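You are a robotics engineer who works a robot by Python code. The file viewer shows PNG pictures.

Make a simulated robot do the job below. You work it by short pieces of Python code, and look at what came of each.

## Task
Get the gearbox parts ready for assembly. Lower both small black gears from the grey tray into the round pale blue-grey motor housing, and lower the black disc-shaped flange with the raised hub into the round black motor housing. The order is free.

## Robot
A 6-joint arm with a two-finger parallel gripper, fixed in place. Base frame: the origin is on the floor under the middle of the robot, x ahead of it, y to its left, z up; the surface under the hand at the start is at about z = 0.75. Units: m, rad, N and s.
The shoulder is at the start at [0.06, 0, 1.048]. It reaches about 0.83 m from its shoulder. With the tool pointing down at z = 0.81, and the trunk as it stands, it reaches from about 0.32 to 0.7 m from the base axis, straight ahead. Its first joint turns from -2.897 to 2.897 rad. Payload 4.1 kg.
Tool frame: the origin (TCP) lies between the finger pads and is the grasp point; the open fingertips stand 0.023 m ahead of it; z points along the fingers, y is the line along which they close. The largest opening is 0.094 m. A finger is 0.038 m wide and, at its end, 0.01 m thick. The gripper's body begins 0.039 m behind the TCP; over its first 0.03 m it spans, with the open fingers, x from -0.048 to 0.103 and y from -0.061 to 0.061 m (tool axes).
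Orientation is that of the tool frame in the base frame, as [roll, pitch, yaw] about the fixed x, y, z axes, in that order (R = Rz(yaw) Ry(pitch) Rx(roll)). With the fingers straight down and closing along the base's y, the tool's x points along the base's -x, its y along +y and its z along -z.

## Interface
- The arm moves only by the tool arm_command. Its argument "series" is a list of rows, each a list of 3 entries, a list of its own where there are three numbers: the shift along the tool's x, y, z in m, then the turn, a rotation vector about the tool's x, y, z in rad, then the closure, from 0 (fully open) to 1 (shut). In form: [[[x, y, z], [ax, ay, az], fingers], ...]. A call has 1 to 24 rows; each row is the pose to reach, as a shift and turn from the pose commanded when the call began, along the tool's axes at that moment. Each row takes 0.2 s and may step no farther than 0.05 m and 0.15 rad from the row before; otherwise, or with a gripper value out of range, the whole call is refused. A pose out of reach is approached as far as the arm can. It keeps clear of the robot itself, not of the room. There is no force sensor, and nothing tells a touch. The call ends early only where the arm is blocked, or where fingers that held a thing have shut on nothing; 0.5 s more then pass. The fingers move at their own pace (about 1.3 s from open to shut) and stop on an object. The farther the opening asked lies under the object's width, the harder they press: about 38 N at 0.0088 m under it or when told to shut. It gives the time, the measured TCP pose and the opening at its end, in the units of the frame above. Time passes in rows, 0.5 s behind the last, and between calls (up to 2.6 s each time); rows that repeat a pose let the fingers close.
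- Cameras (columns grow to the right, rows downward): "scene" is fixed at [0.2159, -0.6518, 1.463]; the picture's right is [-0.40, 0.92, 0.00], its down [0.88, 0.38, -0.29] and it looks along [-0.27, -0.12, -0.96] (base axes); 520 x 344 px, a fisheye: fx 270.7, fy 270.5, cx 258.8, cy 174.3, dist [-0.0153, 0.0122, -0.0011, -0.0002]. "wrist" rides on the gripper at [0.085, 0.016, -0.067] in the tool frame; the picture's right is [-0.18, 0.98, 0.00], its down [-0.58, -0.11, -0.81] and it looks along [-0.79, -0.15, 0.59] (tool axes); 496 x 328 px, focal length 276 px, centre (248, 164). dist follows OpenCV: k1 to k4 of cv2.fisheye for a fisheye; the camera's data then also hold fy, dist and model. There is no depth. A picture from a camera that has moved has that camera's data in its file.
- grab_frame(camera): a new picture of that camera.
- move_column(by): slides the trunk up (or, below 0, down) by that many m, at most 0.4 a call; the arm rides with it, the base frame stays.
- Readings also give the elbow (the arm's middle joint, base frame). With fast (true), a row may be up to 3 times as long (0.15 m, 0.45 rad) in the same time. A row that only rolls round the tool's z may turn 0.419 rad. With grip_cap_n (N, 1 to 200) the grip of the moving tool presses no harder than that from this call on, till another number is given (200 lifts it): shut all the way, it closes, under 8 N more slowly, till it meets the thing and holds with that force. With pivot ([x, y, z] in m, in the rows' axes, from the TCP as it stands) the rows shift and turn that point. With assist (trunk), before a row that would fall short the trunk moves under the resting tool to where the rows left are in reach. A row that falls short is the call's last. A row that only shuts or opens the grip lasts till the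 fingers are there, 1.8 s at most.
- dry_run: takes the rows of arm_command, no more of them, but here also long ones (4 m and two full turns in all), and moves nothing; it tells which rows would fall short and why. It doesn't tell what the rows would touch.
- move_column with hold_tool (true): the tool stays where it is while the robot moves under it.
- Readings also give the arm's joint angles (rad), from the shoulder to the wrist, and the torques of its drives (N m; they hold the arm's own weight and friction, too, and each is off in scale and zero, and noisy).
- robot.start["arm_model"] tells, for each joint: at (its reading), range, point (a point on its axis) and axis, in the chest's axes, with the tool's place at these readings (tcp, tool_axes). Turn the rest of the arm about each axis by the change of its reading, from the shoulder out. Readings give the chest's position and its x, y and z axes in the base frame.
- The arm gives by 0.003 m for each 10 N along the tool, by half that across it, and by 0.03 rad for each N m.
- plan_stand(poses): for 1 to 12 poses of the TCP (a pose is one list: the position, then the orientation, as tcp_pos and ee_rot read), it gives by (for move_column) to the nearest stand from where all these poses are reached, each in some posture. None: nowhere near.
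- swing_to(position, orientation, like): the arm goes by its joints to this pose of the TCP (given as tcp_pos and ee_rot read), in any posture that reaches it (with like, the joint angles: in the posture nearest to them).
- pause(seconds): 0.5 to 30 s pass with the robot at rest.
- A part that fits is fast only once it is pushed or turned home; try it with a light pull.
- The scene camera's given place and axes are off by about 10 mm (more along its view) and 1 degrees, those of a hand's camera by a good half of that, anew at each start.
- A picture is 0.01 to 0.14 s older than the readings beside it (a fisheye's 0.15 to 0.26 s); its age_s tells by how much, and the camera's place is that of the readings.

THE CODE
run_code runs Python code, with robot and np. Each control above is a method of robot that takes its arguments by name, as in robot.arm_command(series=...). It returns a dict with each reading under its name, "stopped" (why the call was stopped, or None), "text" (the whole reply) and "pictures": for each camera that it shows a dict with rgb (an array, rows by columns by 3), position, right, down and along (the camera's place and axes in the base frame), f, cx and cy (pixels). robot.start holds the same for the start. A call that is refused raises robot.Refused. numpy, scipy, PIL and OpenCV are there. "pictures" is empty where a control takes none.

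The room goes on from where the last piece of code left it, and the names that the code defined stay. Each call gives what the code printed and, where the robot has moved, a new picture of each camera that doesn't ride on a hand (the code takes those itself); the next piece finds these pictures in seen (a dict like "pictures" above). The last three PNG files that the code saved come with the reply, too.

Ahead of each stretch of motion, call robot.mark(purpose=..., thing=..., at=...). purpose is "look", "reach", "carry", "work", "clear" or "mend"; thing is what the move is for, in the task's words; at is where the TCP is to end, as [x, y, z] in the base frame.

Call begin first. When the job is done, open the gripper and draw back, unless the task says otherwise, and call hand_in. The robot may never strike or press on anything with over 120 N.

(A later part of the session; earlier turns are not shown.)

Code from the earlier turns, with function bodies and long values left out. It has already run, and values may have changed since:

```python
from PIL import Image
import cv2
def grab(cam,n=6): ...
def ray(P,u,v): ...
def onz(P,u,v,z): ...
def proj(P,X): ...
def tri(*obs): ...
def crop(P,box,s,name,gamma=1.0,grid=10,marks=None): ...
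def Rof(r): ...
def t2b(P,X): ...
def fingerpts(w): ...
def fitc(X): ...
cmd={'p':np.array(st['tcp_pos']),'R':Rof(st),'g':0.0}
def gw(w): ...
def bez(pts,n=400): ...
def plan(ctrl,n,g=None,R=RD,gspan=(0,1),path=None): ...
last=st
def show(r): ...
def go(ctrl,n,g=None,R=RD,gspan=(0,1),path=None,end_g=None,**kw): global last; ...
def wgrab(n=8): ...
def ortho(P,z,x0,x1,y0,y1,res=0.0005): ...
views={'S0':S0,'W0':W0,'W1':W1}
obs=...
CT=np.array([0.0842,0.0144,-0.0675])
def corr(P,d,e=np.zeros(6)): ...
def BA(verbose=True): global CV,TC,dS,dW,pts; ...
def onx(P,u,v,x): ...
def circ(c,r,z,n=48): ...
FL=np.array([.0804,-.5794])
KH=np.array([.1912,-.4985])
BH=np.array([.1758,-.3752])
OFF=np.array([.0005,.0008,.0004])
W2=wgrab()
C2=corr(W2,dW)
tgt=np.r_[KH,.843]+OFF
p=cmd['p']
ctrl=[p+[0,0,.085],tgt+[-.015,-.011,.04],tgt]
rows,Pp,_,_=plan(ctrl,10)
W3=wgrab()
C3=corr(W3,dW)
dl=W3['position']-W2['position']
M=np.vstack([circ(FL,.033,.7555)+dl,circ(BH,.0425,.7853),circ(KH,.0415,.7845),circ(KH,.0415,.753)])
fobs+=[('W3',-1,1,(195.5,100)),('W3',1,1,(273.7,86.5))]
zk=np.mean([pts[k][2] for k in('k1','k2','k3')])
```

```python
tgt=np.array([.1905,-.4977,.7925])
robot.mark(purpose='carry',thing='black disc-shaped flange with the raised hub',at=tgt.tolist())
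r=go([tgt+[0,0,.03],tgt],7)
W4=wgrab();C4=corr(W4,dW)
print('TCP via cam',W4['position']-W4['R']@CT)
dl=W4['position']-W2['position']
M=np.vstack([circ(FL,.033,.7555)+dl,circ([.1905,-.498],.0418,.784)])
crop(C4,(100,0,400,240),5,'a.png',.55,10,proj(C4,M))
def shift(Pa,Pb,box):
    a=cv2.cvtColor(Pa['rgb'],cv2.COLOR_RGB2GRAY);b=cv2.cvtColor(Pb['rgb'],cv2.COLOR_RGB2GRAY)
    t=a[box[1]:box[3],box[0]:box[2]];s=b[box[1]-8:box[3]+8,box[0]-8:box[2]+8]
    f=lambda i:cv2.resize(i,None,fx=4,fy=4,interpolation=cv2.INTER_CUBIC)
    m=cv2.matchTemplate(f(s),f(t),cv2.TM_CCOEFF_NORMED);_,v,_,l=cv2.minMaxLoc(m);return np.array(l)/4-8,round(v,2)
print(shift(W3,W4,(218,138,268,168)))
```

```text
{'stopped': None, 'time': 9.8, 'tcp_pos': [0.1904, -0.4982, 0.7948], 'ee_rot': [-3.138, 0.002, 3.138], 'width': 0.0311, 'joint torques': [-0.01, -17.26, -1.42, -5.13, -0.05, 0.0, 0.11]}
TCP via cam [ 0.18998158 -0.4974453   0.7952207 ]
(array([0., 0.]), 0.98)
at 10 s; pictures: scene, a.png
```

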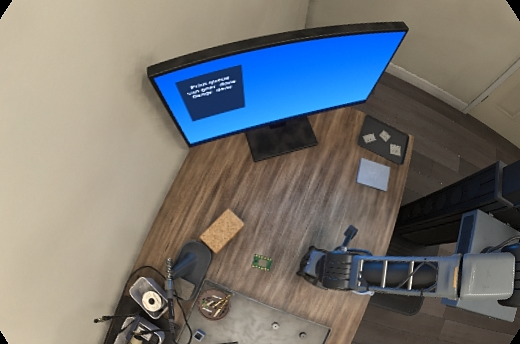

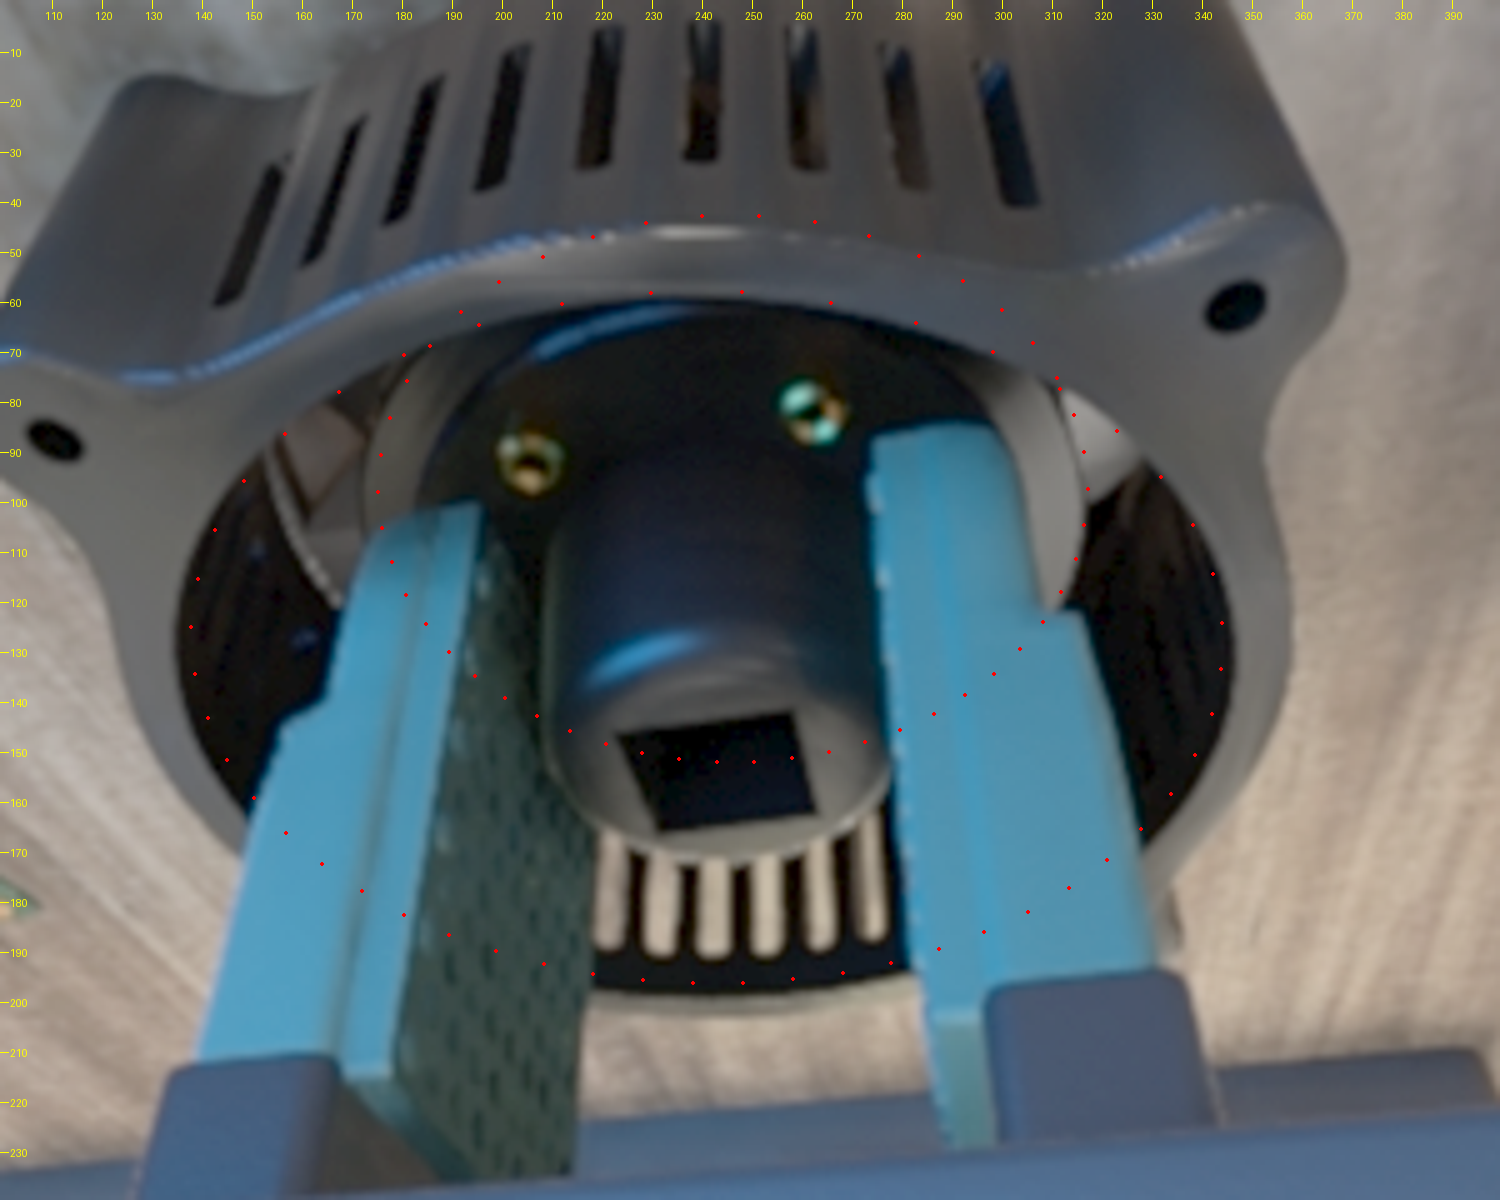

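```python
def release(w,dz,n,lat=(0,0)):
    global last
    cmd['g']=gw(w)
    p=cmd['p']
    rows,Pp,R,g=plan([p+[0,0,dz*.8],p+[0,0,dz*.9],p+[lat[0],lat[1],dz]],n)
    rows=[[[0,0,0],[0,0,0],g]]+rows
    r=robot.arm_command(series=rows)
    cmd.update(p=Pp[-1].copy(),R=R,g=g); last=r; show(r); return r
robot.mark(purpose='clear',thing='black disc-shaped flange with the raised hub',at=(cmd['p']+[0,0,.04]).tolist())
r=release(.040,.04,4)
W5=wgrab()
crop(W5,(0,0,496,328),2,'a.png',.55,20)
if r['stopped'] is None and r['width']>.037:
    tgt=np.array([.352,-.5385,.822])
    robot.mark(purpose='reach',thing='first small black gear in the grey tray',at=tgt.tolist())
    r=go([cmd['p']+[.02,-.005,.018],tgt+[-.03,0,.025],tgt],8,gw(.034))
    W6=wgrab();C6=corr(W6,dW)
    crop(C6,(0,0,496,328),3,'b.png',.7,20,proj(C6,np.vstack([circ(pts['g1'],.008,.768,16),circ(pts['g2'],.008,.768,16)])))
```

```text
{'stopped': None, 'time': 11.7, 'tcp_pos': [0.1897, -0.4975, 0.8319], 'ee_rot': [-3.138, 0.0, 3.14], 'width': 0.04, 'joint torques': [0.71, -18.31, -1.36, -5.85, 0.03, 0.18, 0.04]}
{'stopped': None, 'time': 13.7, 'tcp_pos': [0.3517, -0.5392, 0.8226], 'ee_rot': [3.136, -0.005, 3.139], 'width': 0.034, 'joint torques': [0.27, -22.89, -1.3, -6.88, 0.1, 0.06, 0.1]}
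at 14 s; pictures: scene, a.png, b.png
```

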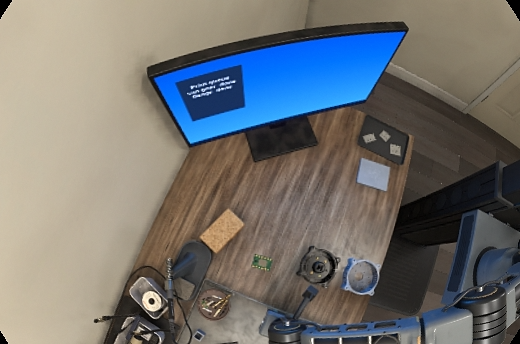

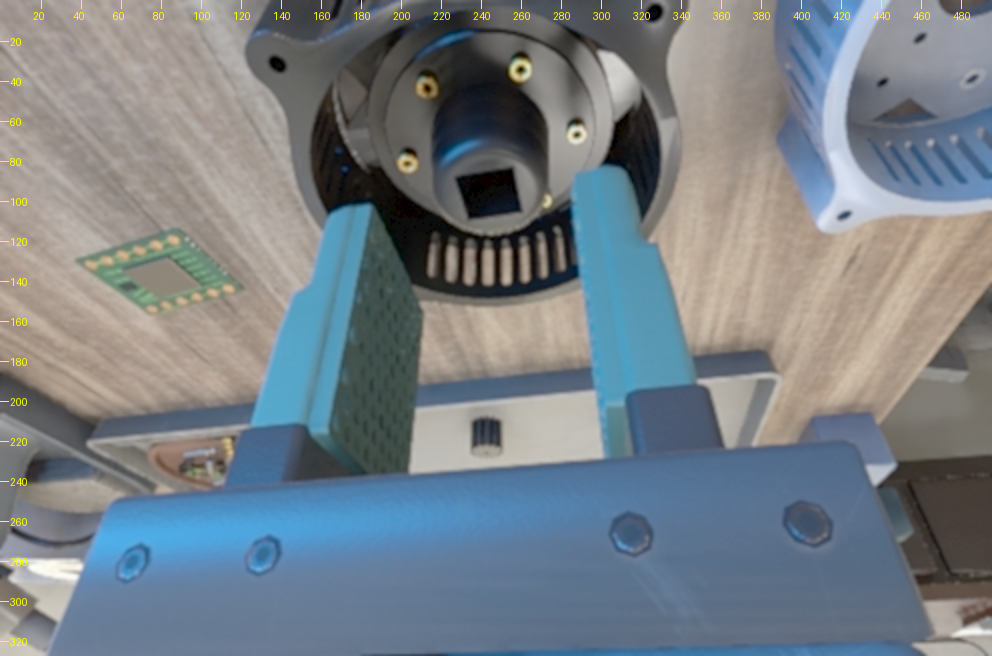

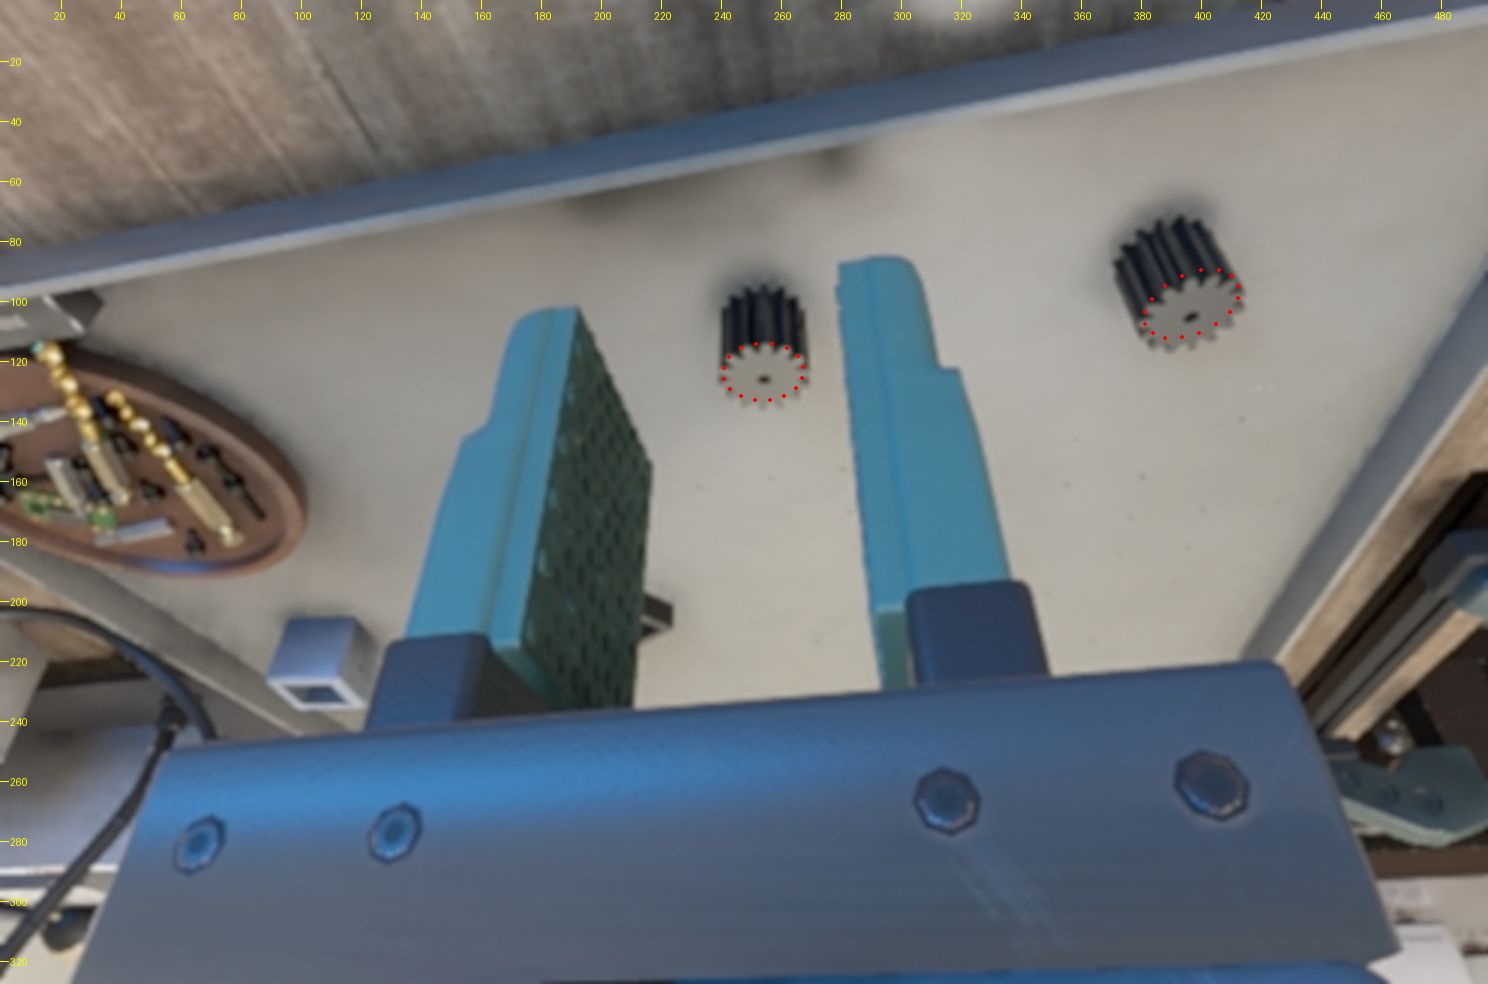

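```python
views.update(W4=W4,W5=W5,W6=W6)
obs['g1'].update(W6=(253.8,126),W5=(242.7,224.8));obs['g2']['W6']=(396.3,105.3)
obs['k1']={'W3':(144,10.7),'W5':(138,31.5),'W4':(110.5,87.5)}
obs['k2'].update(W4=(346.5,60.8),W5=(326.8,6))
obs['bl4']['W5']=(421.7,107);obs['p1']['W5']=(86.5,119.5);obs['p2']['W5']=(113.8,143.8);obs['p3']['W5']=(45.5,132);obs['p4']['W5']=(75.3,154)
BA()
M=np.vstack([circ(pts[g],.0088,z,20) for g in('g1','g2') for z in(pts[g][2],pts[g][2]-.018)])
crop(CV['W6'],(225,55,425,150),8,'a.png',.6,10,proj(CV['W6'],M))
print('TCP via cam',W6['position']-W6['R']@CT)
print([onz(CV['W6'],250,55,z) for z in(.758,.762)],onz(CV['W6'],250,38,.749))
print(np.mean([pts['bl%d'%i] for i in(1,2,3,4)],0))
Image.fromarray(np.hstack([ortho(CV[v],.753,.1762-.05,.1762+.05,-.3748-.05,-.3748+.05,.00025)[:400,:400] for v in('S0','W0','W3','W5')])).save('b.png')
```

```text
cost 14.852467325186065 dW [ 0.0037 -0.0052 -0.0007  0.0009 -0.0043  0.0121] [0.0004 0.0009 0.0009 0.0024 0.0022 0.0039] dS [-0.0021 -0.0029 -0.0138 -0.0024 -0.0009  0.0041] [-0.0008 -0.    ] cam in tool [ 0.0871  0.0188 -0.0637]
[[-0.0002 -0.0001  0.0001 -0.0001 -0.0001 -0.    ]
 [ 0.0003  0.0003 -0.      0.0004  0.     -0.0001]
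 [-0.      0.     -0.      0.     -0.      0.    ]
 [-0.0003 -0.0001  0.0011 -0.0003 -0.0001  0.0002]
 [ 0.0002  0.     -0.0001 -0.     -0.      0.0001]
 [ 0.0002 -0.0001 -0.0007 -0.      0.0002 -0.0003]
 [-0.0001  0.0001 -0.0001  0.      0.0001  0.    ]]
bl1 [ 0.1434 -0.4162  0.7851] {'S0': [-0.2, -0.0], 'W0': [0.0, -0.4], 'W1': [0.0, 0.1]}
bl2 [ 0.1349 -0.3412  0.7858] {'S0': [0.0, 0.0], 'W0': [-0.0, -0.0]}
bl3 [ 0.2101 -0.333   0.7859] {'S0': [-0.1, -0.1], 'W0': [0.1, 0.0]}
bl4 [ 0.2181 -0.4078  0.7853] {'S0': [0.1, -0.1], 'W0': [0.1, 0.0], 'W1': [0.1, -0.0], 'W3': [0.2, 0.1], 'W5': [-0.3, -0.0]}
g1 [ 0.3808 -0.5395  0.7693] {'S0': [-0.1, -0.1], 'W0': [-0.0, 0.1], 'W3': [-0.0, 0.0], 'W6': [-0.0, 0.0], 'W5': [0.1, -0.0]}
g2 [ 0.3808 -0.4599  0.7698] {'S0': [-0.2, 0.2], 'W0': [-0.1, 0.1], 'W6': [0.0, -0.1]}
k2 [ 0.1565 -0.4582  0.7847] {'S0': [0.5, 0.1], 'W0': [-0.5, -0.5], 'W1': [0.0, 0.0], 'W4': [-0.0, -0.0], 'W5': [0.1, 0.1]}
k3 [ 0.2313 -0.4628  0.7851] {'S0': [0.3, 0.1], 'W0': [0.3, 0.5], 'W1': [-0.5, 0.5], 'W3': [0.1, -0.4]}
k4 [ 0.2289 -0.5389  0.7829] {'W0': [-0.1, 0.5], 'W1': [0.0, -0.2]}
hub [ 0.0814 -0.5793  0.7816] {'S0': [-0.3, 0.0], 'W0': [-0.2, -0.2], 'W1': [0.1, 0.1]}
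A [ 0.0614 -0.591   0.7623] {'W0': [-0.1, -0.2], 'W1': [0.0, 0.1]}
B [ 0.0611 -0.5676  0.7629] {'W0': [0.0, 0.0], 'W1': [-0.0, -0.0]}
C [ 0.0808 -0.5558  0.7639] {'W0': [0.0, 0.1], 'W1': [-0.0, -0.0]}
D [ 0.1017 -0.5675  0.7631] {'W0': [0.0, 0.1], 'W1': [-0.0, -0.0]}
p1 [ 0.2194 -0.6212  0.7494] {'S0': [0.2, -0.1], 'W1': [-0.1, -0.1], 'W3': [0.1, 0.2], 'W5': [-0.1, -0.1]}
p2 [ 0.2478 -0.6174  0.7496] {'S0': [-0.2, -0.0], 'W1': [0.1, -0.2], 'W0': [0.5, -0.0], 'W3': [-0.2, 0.1], 'W5': [0.0, 0.0]}
bhole [ 0.1772 -0.3744  0.7522] {'S0': [-0.0, -0.0], 'W0': [0.0, 0.0]}
p3 [ 0.225  -0.6609  0.7491] {'W1': [0.1, -0.1], 'W3': [-0.0, 0.2], 'W5': [-0.0, -0.1]}
p4 [ 0.2528 -0.6564  0.7499] {'W1': [0.0, -0.0], 'W3': [-0.0, 0.0], 'W5': [0.0, -0.0]}
k1 [ 0.1514 -0.5335  0.7844] {'W3': [-0.2, 0.0], 'W5': [0.1, -0.1], 'W4': [0.1, 0.0]}
[[-1.2, -1.0], [-0.3, -1.4], [-0.2, -0.4], [1.4, 0.7], [0.5, -0.3], [0.7, 0.6], [-1.0, -0.2], [1.1, 0.4], [-0.4, 1.4]]
TCP via cam [ 0.35102441 -0.53943965  0.82070037]
[array([ 0.34191036, -0.53400572,  0.758     ]), array([ 0.33945787, -0.53358795,  0.762     ])] [ 0.3380722  -0.53311049  0.749     ]
[ 0.17662503 -0.37455441  0.78552648]
at 14 s; pictures: a.png, b.png
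```

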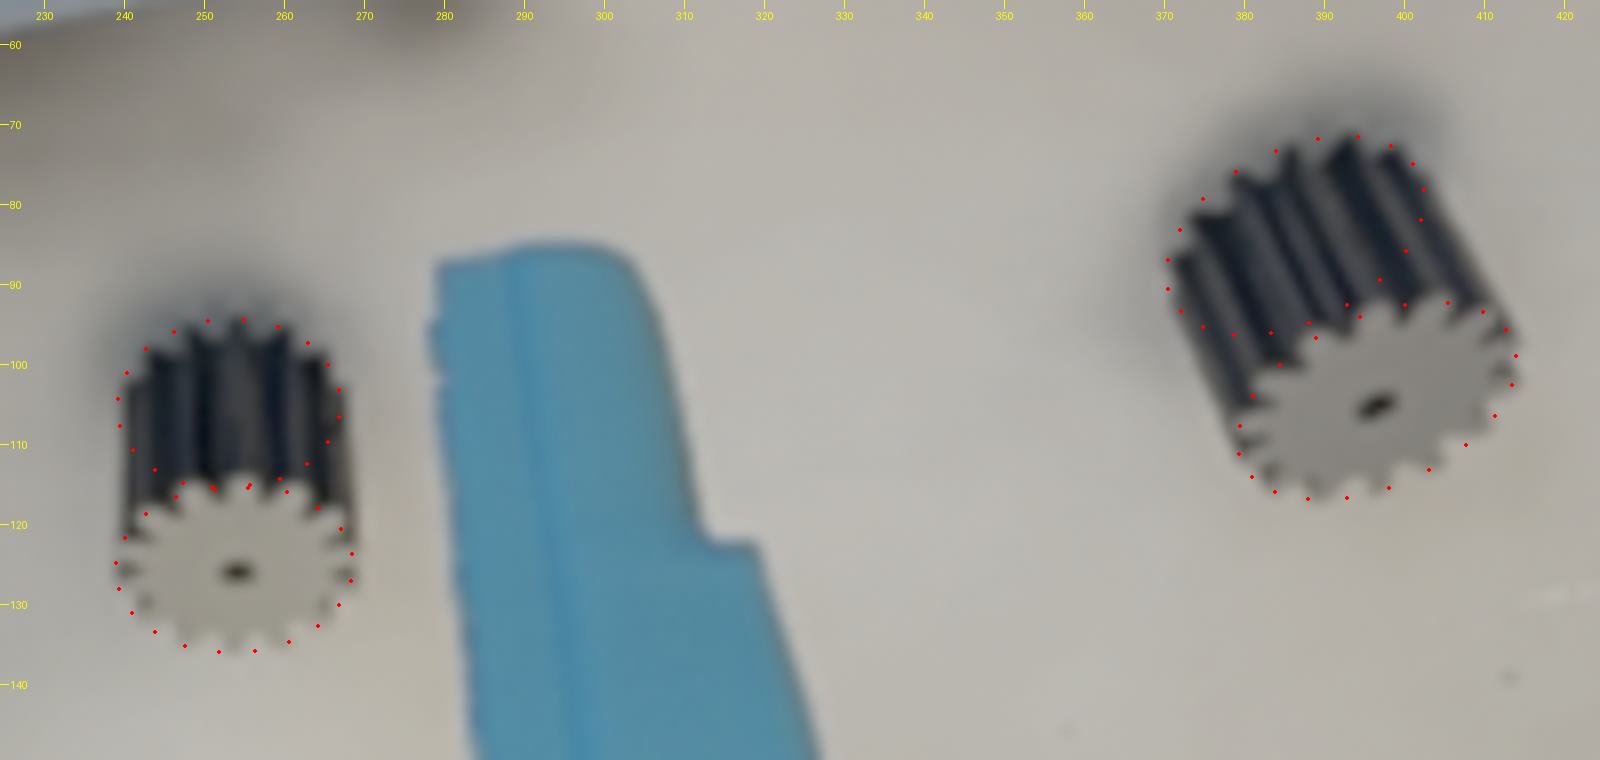

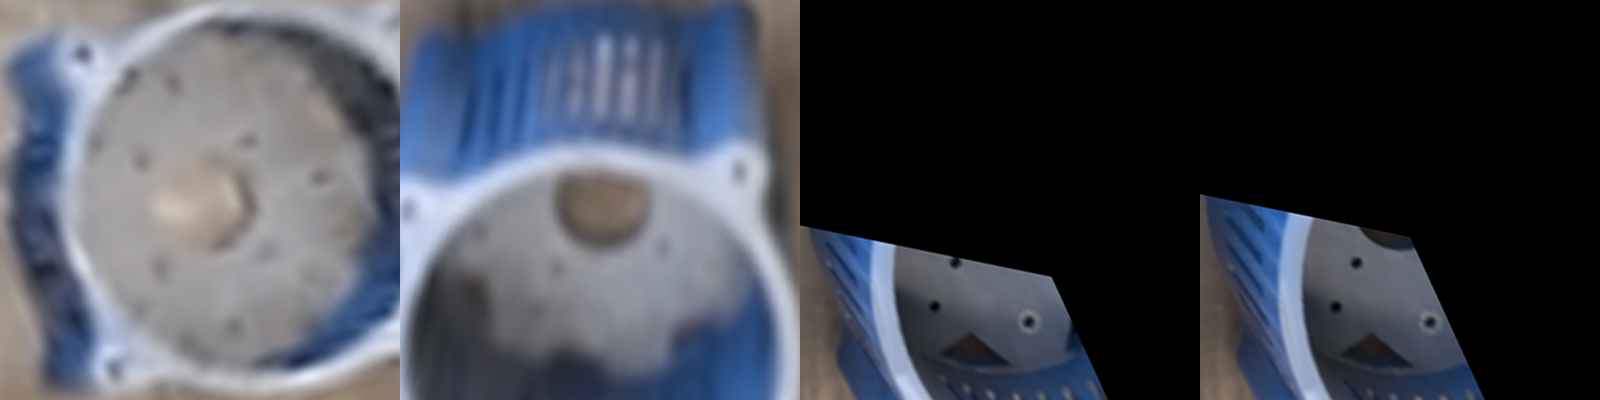

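```python
G1=pts['g1'].copy();G2=pts['g2'].copy();BH=np.array([.1766,-.3746])
tgt=np.array([G1[0]-.0105+.0007,G1[1]+.0007,.7795])
robot.mark(purpose='reach',thing='first small black gear in the grey tray',at=tgt.tolist())
r=go([tgt+[0,0,.03],tgt],6,gw(.031),end_g=1.0,grip_cap_n=15)
W7=wgrab();C7=corr(W7,dW)
def tcpc(P): return P['position']-P['R']@CT
print('TCP via cam',tcpc(W7))
crop(C7,(150,50,350,240),6,'a.png',.6,10,proj(C7,np.vstack([circ(G1,.0088,G1[2],20),circ(G1,.0088,G1[2]-.018,20)])))
```

```text
{'stopped': None, 'time': 16.0, 'tcp_pos': [0.3699, -0.5394, 0.7789], 'ee_rot': [3.14, -0.002, 3.14], 'width': 0.0176, 'joint torques': [0.45, -22.97, -1.28, -6.66, 0.02, 0.22, 0.07]}
TCP via cam [ 0.37024192 -0.53882635  0.77860889]
at 16 s; pictures: scene, a.png
```

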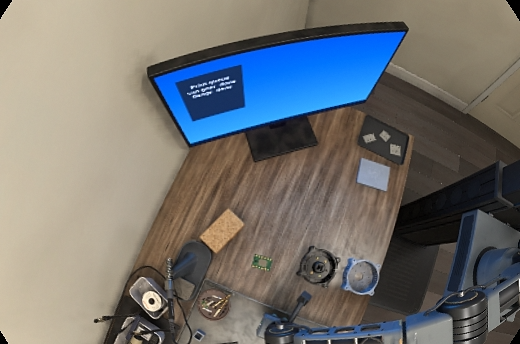

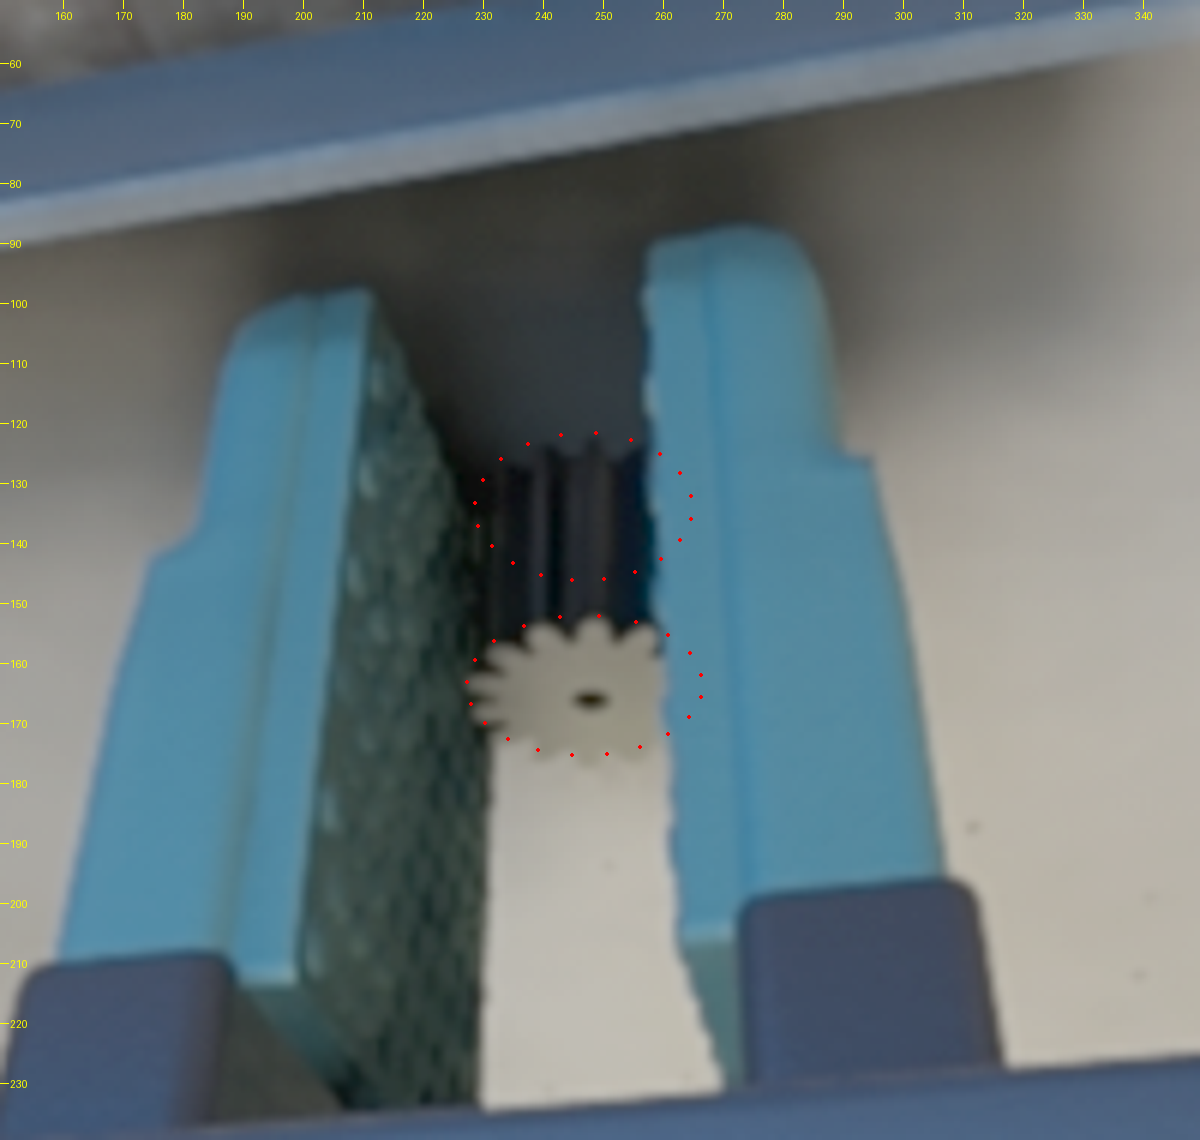

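```python
tgt=np.array([BH[0]+.0102,BH[1]+.0003,.826])
p=cmd['p']
ctrl=[p+[0,0,.085],tgt+[.025,-.02,.045],tgt]
robot.mark(purpose='carry',thing='first small black gear',at=tgt.tolist())
r=go(ctrl,12)
W8=wgrab();C8=corr(W8,dW)
print('TCP via cam',tcpc(W8),shift(W7,W8,(236,150,258,172)))
crop(C8,(100,0,400,240),5,'a.png',.7,10,proj(C8,np.vstack([circ(BH,.0425,.7855),circ(BH,.012,.7535,20),circ(BH+[.021,0],.0088,.7535,20)])))
```

```text
{'stopped': None, 'time': 18.9, 'tcp_pos': [0.1856, -0.3749, 0.8253], 'ee_rot': [-3.137, 0.0, 3.14], 'width': 0.0175, 'joint torques': [0.47, -14.65, -1.26, -4.26, -0.03, 0.12, 0.09]}
TCP via cam [ 0.18677647 -0.37494393  0.82406685] (array([ 0.25, -7.75]), 0.98)
at 19 s; pictures: scene, a.png
```

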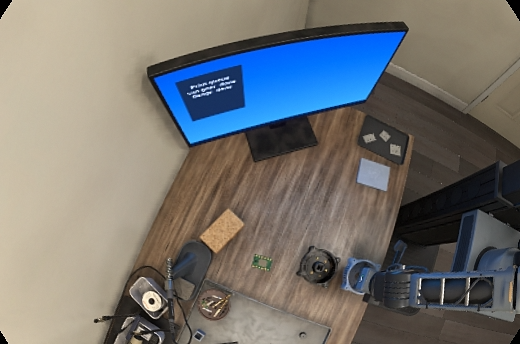

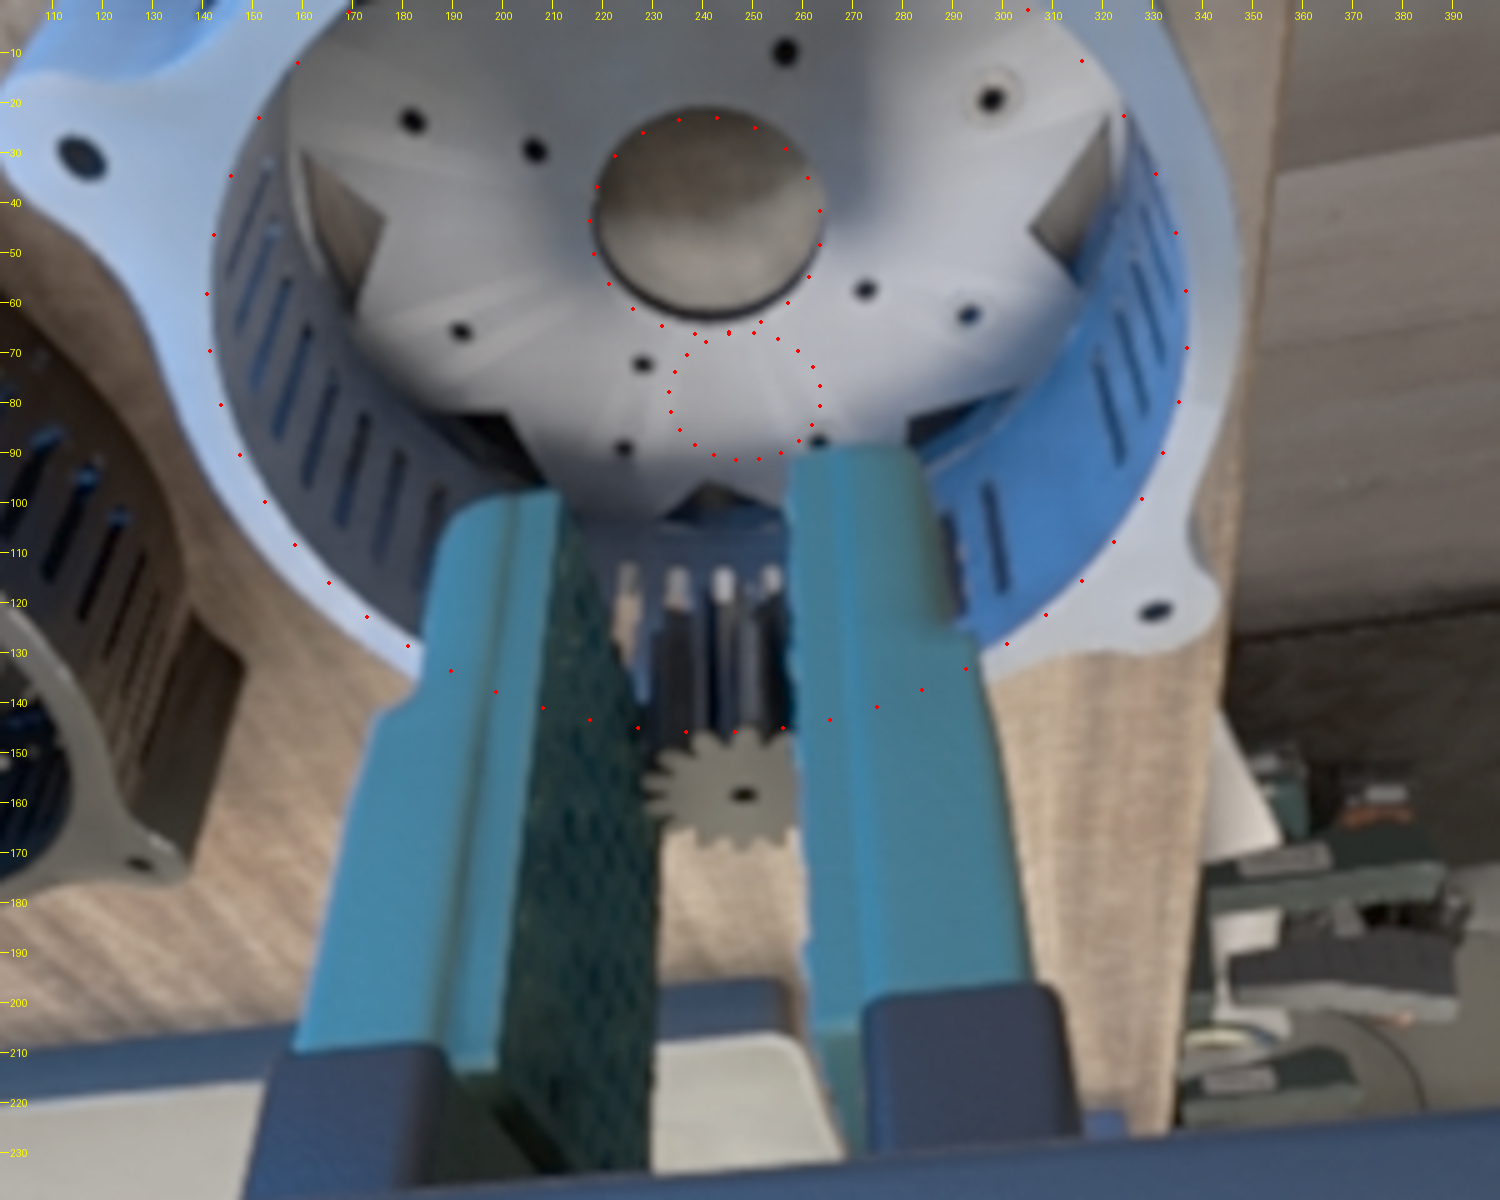

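```python
views.update(W8=W8)
obs['bl1']['W8']=(115.8,31.2);obs['bl3']['W8']=(330.6,121.7);obs['k3']['W8']=(127.5,172.2)
BA(False)
print({k:pts[k].round(4) for k in('bl1','bl2','bl3','bl4','g1','g2','p1')})
zb=np.mean([pts[k][2] for k in('bl1','bl3','bl4')])
print(fitc([onz(CV['W8'],*uv,zb) for uv in[(174,0),(158,13),(147,31),(142,55),(144,80),(154,101),(170,120),(184,130),(296,130),(318,110),(332,88),(337.5,62),(334,38),(323,18),(306,0)]]))
for z in(.751,.752,.753,.754): print(z,fitc([onz(CV['W8'],*uv,z) for uv in[(218,42),(241,20.5),(264.3,42),(242,64),(224.5,27),(258,27),(225,57.5),(258,57.5)]]))
def ony(P,u,v,y):
    o,d=ray(P,u,v); return o+d*(y-o[1])/d[1]
g7=W7['R'].T@(G1-tcpc(W7));print('gear top in tool at grasp',g7)
print(onx(TC,247.8,166,g7[0]),onx(TC,248.2,158.5,g7[0]),ony(TC,247.8,166,0),ony(TC,248.2,158.5,0))
g8=onx(TC,248.2,158.5,g7[0])
crop(W8,(205,100,290,185),12,'a.png',.6,10,proj(TC,np.vstack([circ(g8,.009,g8[2],24),circ(g8,.009,g8[2]+.018,24)])))
```

```text
{'bl1': array([ 0.1438, -0.4159,  0.7844]), 'bl2': array([ 0.1349, -0.3412,  0.7851]), 'bl3': array([ 0.21  , -0.333 ,  0.7845]), 'bl4': array([ 0.2181, -0.4078,  0.7848]), 'g1': array([ 0.3811, -0.5395,  0.7688]), 'g2': array([ 0.3809, -0.4598,  0.7693]), 'p1': array([ 0.2194, -0.6214,  0.7493])}
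(array([ 0.1771, -0.3747]), np.float64(0.0428), np.float64(0.0004))
0.751 (array([ 0.177 , -0.3744]), np.float64(0.0122), np.float64(0.0001))
0.752 (array([ 0.1765, -0.3743]), np.float64(0.0121), np.float64(0.0001))
0.753 (array([ 0.1759, -0.3741]), np.float64(0.012), np.float64(0.0001))
0.754 (array([ 0.1753, -0.374 ]), np.float64(0.0119), np.float64(0.0001))
gear top in tool at grasp [-0.01059431 -0.0006837   0.00931268]
[-0.01059431 -0.000248    0.00851798] [-0.01059431 -0.00004767  0.01271028] [-0.00932448  0.          0.0075779 ] [-0.01034762  0.          0.01251706]
at 19 s; pictures: a.png
```

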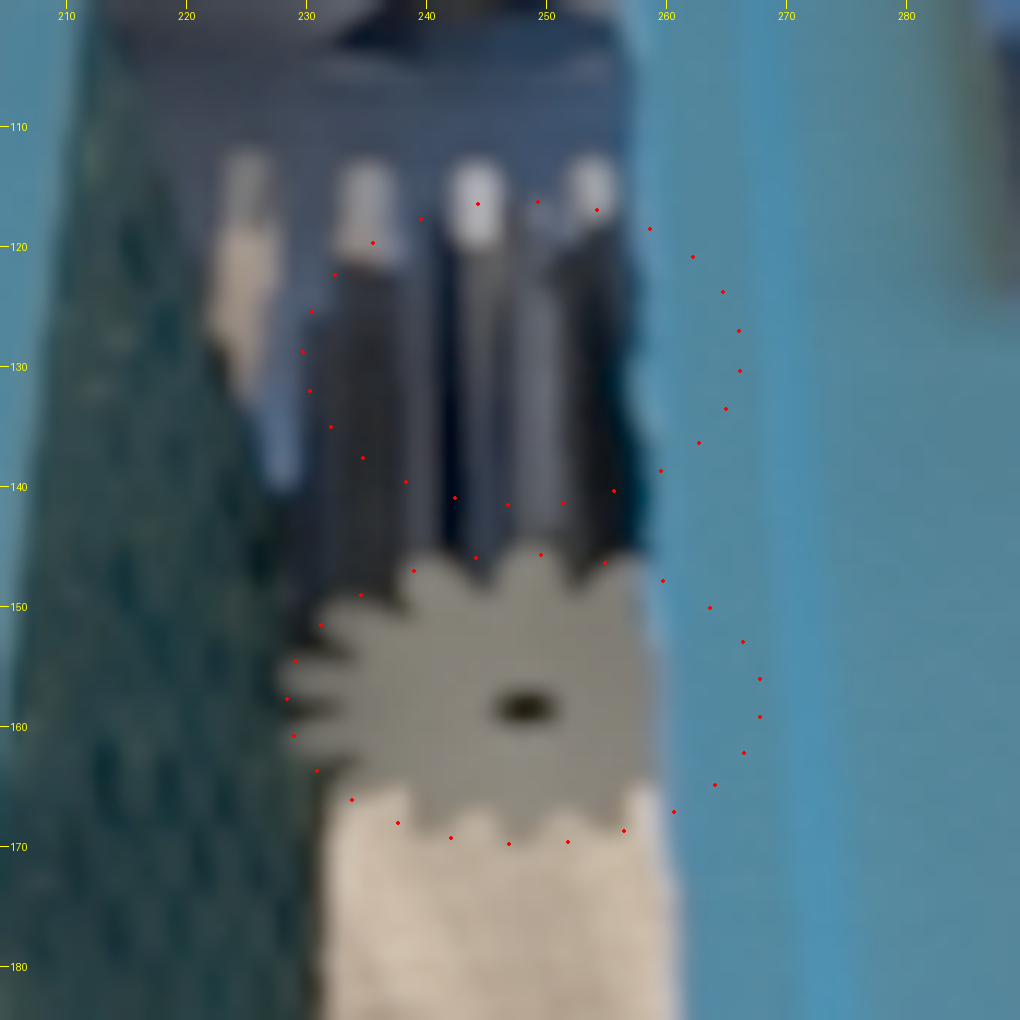

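```python
BH=np.array([.1768,-.3745])
tgt=np.array([BH[0]+.0108,BH[1]+.0004,.7832])
robot.mark(purpose='carry',thing='first small black gear',at=tgt.tolist())
r=go([tgt+[0,0,.03],tgt],6)
W9=wgrab();C9=corr(W9,dW)
print('TCP via cam',tcpc(W9),shift(W8,W9,(236,143,258,165)))
crop(C9,(100,0,400,240),5,'a.png',.7,10,proj(C9,np.vstack([circ(BH,.0425,.785),circ(BH,.012,.7525,20),circ(BH+[.0214,0],.0088,.7525,20)])))
```

```text
{'stopped': None, 'time': 20.4, 'tcp_pos': [0.1879, -0.376, 0.7834], 'ee_rot': [-3.139, 0.0, 3.14], 'width': 0.0175, 'joint torques': [0.91, -14.4, -1.42, -3.73, 0.09, 0.07, 0.03]}
TCP via cam [ 0.18697668 -0.37460904  0.78293756] (array([ 0.  , -0.25]), 0.96)
at 20 s; pictures: scene, a.png
```

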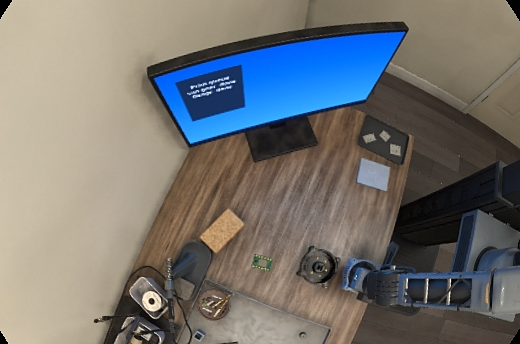

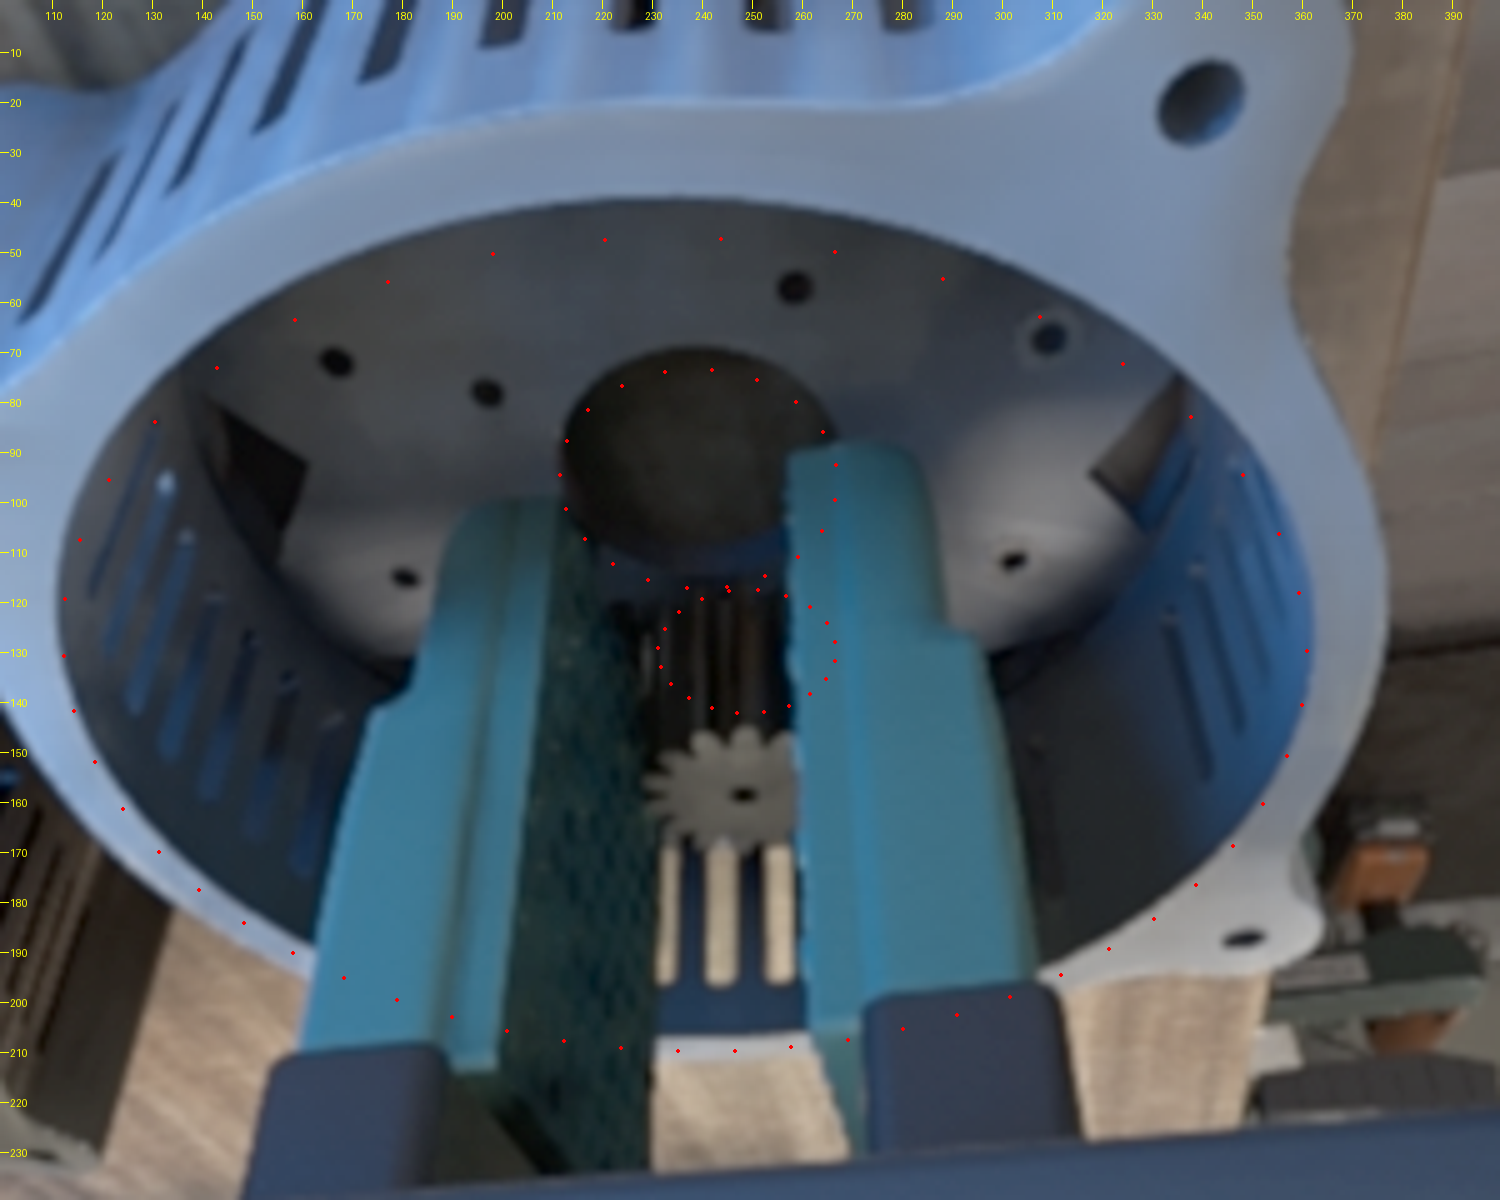

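```python
rim=[(232,38.8),(200,41.5),(170,51),(140,69),(120,89),(110.5,120),(118,150),(135,171),(160,189),(243,206.3),(308,194),(340,171),(357,150),(362.3,122),(355,96),(335,73),(300,51.5),(270,42)]
for z in(-.002,-.001,0,.001): print('rim',z,fitc([onz(TC,*uv,z) for uv in rim]))
for z in(.030,.031,.032,.033,.034): print('floor',z,fitc([onz(TC,*uv,z) for uv in[(211.7,90),(239,68.7),(220,75.5),(257,74.5),(266.5,87)]]),fitc([onz(TC,*uv,z) for uv in[(166.7,72),(180.3,115),(302.3,111.6),(309.3,67.3)]]))
```

```text
rim -0.002 (array([0.0127, 0.0007]), np.float64(0.042), np.float64(0.0003))
rim -0.001 (array([0.0115, 0.0004]), np.float64(0.0427), np.float64(0.0003))
rim 0 (array([0.0103, 0.0001]), np.float64(0.0434), np.float64(0.0003))
rim 0.001 (array([ 0.0091, -0.0002]), np.float64(0.0441), np.float64(0.0003))
floor 0.03 (array([0.0128, 0.0009]), np.float64(0.0117), np.float64(0.0001)) (array([0.0127, 0.0008]), np.float64(0.0303), np.float64(0.0))
floor 0.031 (array([0.0121, 0.0007]), np.float64(0.0118), np.float64(0.0001)) (array([0.0119, 0.0006]), np.float64(0.0306), np.float64(0.0))
floor 0.032 (array([0.0113, 0.0005]), np.float64(0.012), np.float64(0.0001)) (array([0.0111, 0.0004]), np.float64(0.0309), np.float64(0.0))
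floor 0.033 (array([0.0105, 0.0003]), np.float64(0.0121), np.float64(0.0001)) (array([0.0103, 0.0002]), np.float64(0.0312), np.float64(0.0))
floor 0.034 (array([0.0097, 0.0001]), np.float64(0.0122), np.float64(0.0001)) (array([0.0095, 0.    ]), np.float64(0.0316), np.float64(0.0))
at 20 s; pictures: none, as the robot has not moved
```

```python
def release(w,dz,n,down=0.0):
    global last
    g0=cmd['g'];g=gw(w);t=np.arange(1,n+1)/n;s=(1-np.cos(np.pi*t))/2
    rows=([[[0,0,down],[0,0,0],g0]] if down else [])+[[[0,0,down],[0,0,0],g]]+[[[0,0,float(down-(dz+down)*si)],[0,0,0],g] for si in s]
    r=robot.arm_command(series=rows)
    cmd.update(p=cmd['p']+[0,0,dz],g=g); last=r; show(r); return r
robot.mark(purpose='clear',thing='first small black gear',at=(cmd['p']+[0,0,.042]).tolist())
r=release(.0245,.042,5,down=.001)
W10=wgrab();C10=corr(W10,dW)
crop(C10,(100,0,400,240),5,'a.png',.7,10,proj(C10,np.vstack([circ(BH,.0425,.785),circ(BH+[.022,0],.0088,.7705,20)])))
```

```text
{'stopped': None, 'time': 22.4, 'tcp_pos': [0.187, -0.375, 0.8263], 'ee_rot': [-3.139, 0.0, 3.14], 'width': 0.0246, 'joint torques': [0.57, -14.21, -1.33, -4.22, 0.02, 0.2, 0.07]}
at 22 s; pictures: scene, a.png
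```

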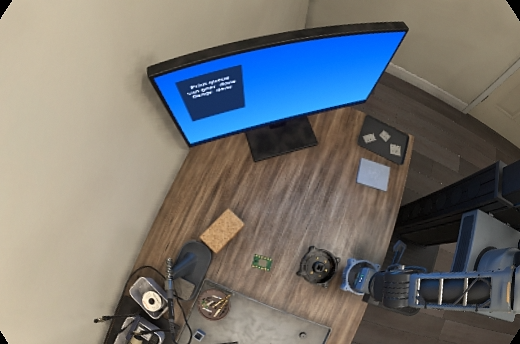

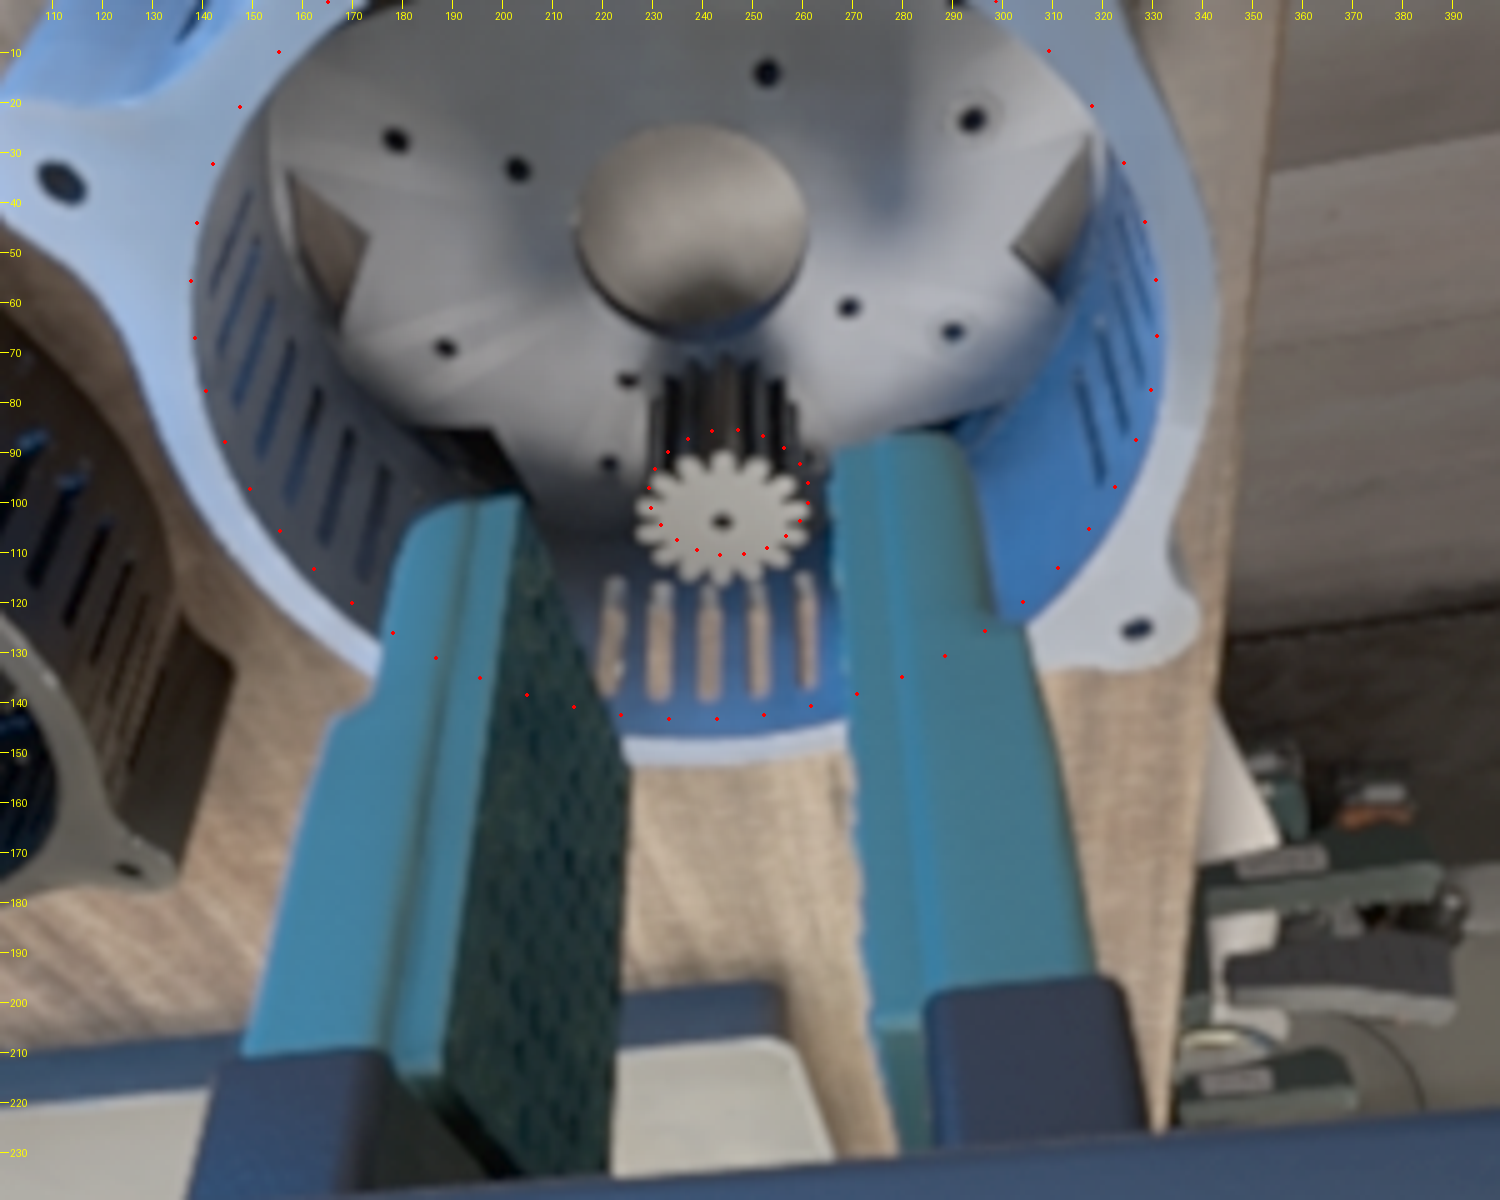

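```python
G2=pts['g2'].copy()
tgt=np.array([G2[0]+.0100+.0007,G2[1]+.0005,.7795])
p=cmd['p']
ctrl=[p+[.02,-.008,.025],tgt+[0,0,.085],tgt+[0,0,.05],tgt]
rows,Pp,_,_=plan(ctrl,12);print(Pp.round(3))
robot.mark(purpose='reach',thing='second small black gear in the grey tray',at=tgt.tolist())
r=go(ctrl,12,gw(.034),gspan=(0,.4),end_g=1.0,grip_cap_n=20)
W11=wgrab();C11=corr(W11,dW)
print('TCP via cam',tcpc(W11))
crop(C11,(150,50,350,240),6,'a.png',.6,10,proj(C11,np.vstack([circ(G2,.0088,G2[2],20),circ(G2,.0088,G2[2]-.018,20)])))
```

```text
[[ 0.191 -0.375  0.828]
 [ 0.202 -0.38   0.834]
 [ 0.221 -0.388  0.839]
 [ 0.246 -0.398  0.844]
 [ 0.275 -0.41   0.846]
 [ 0.307 -0.424  0.847]
 [ 0.338 -0.437  0.844]
 [ 0.366 -0.449  0.835]
 [ 0.385 -0.457  0.817]
 [ 0.391 -0.459  0.797]
 [ 0.392 -0.459  0.784]
 [ 0.392 -0.459  0.78 ]]
{'stopped': None, 'time': 26.6, 'tcp_pos': [0.3909, -0.4604, 0.7788], 'ee_rot': [-3.139, 0.0, 3.14], 'width': 0.0174, 'joint torques': [0.51, -20.87, -1.37, -6.16, 0.03, 0.13, 0.07]}
TCP via cam [ 0.38977668 -0.45970904  0.77823756]
at 27 s; pictures: scene, a.png
```

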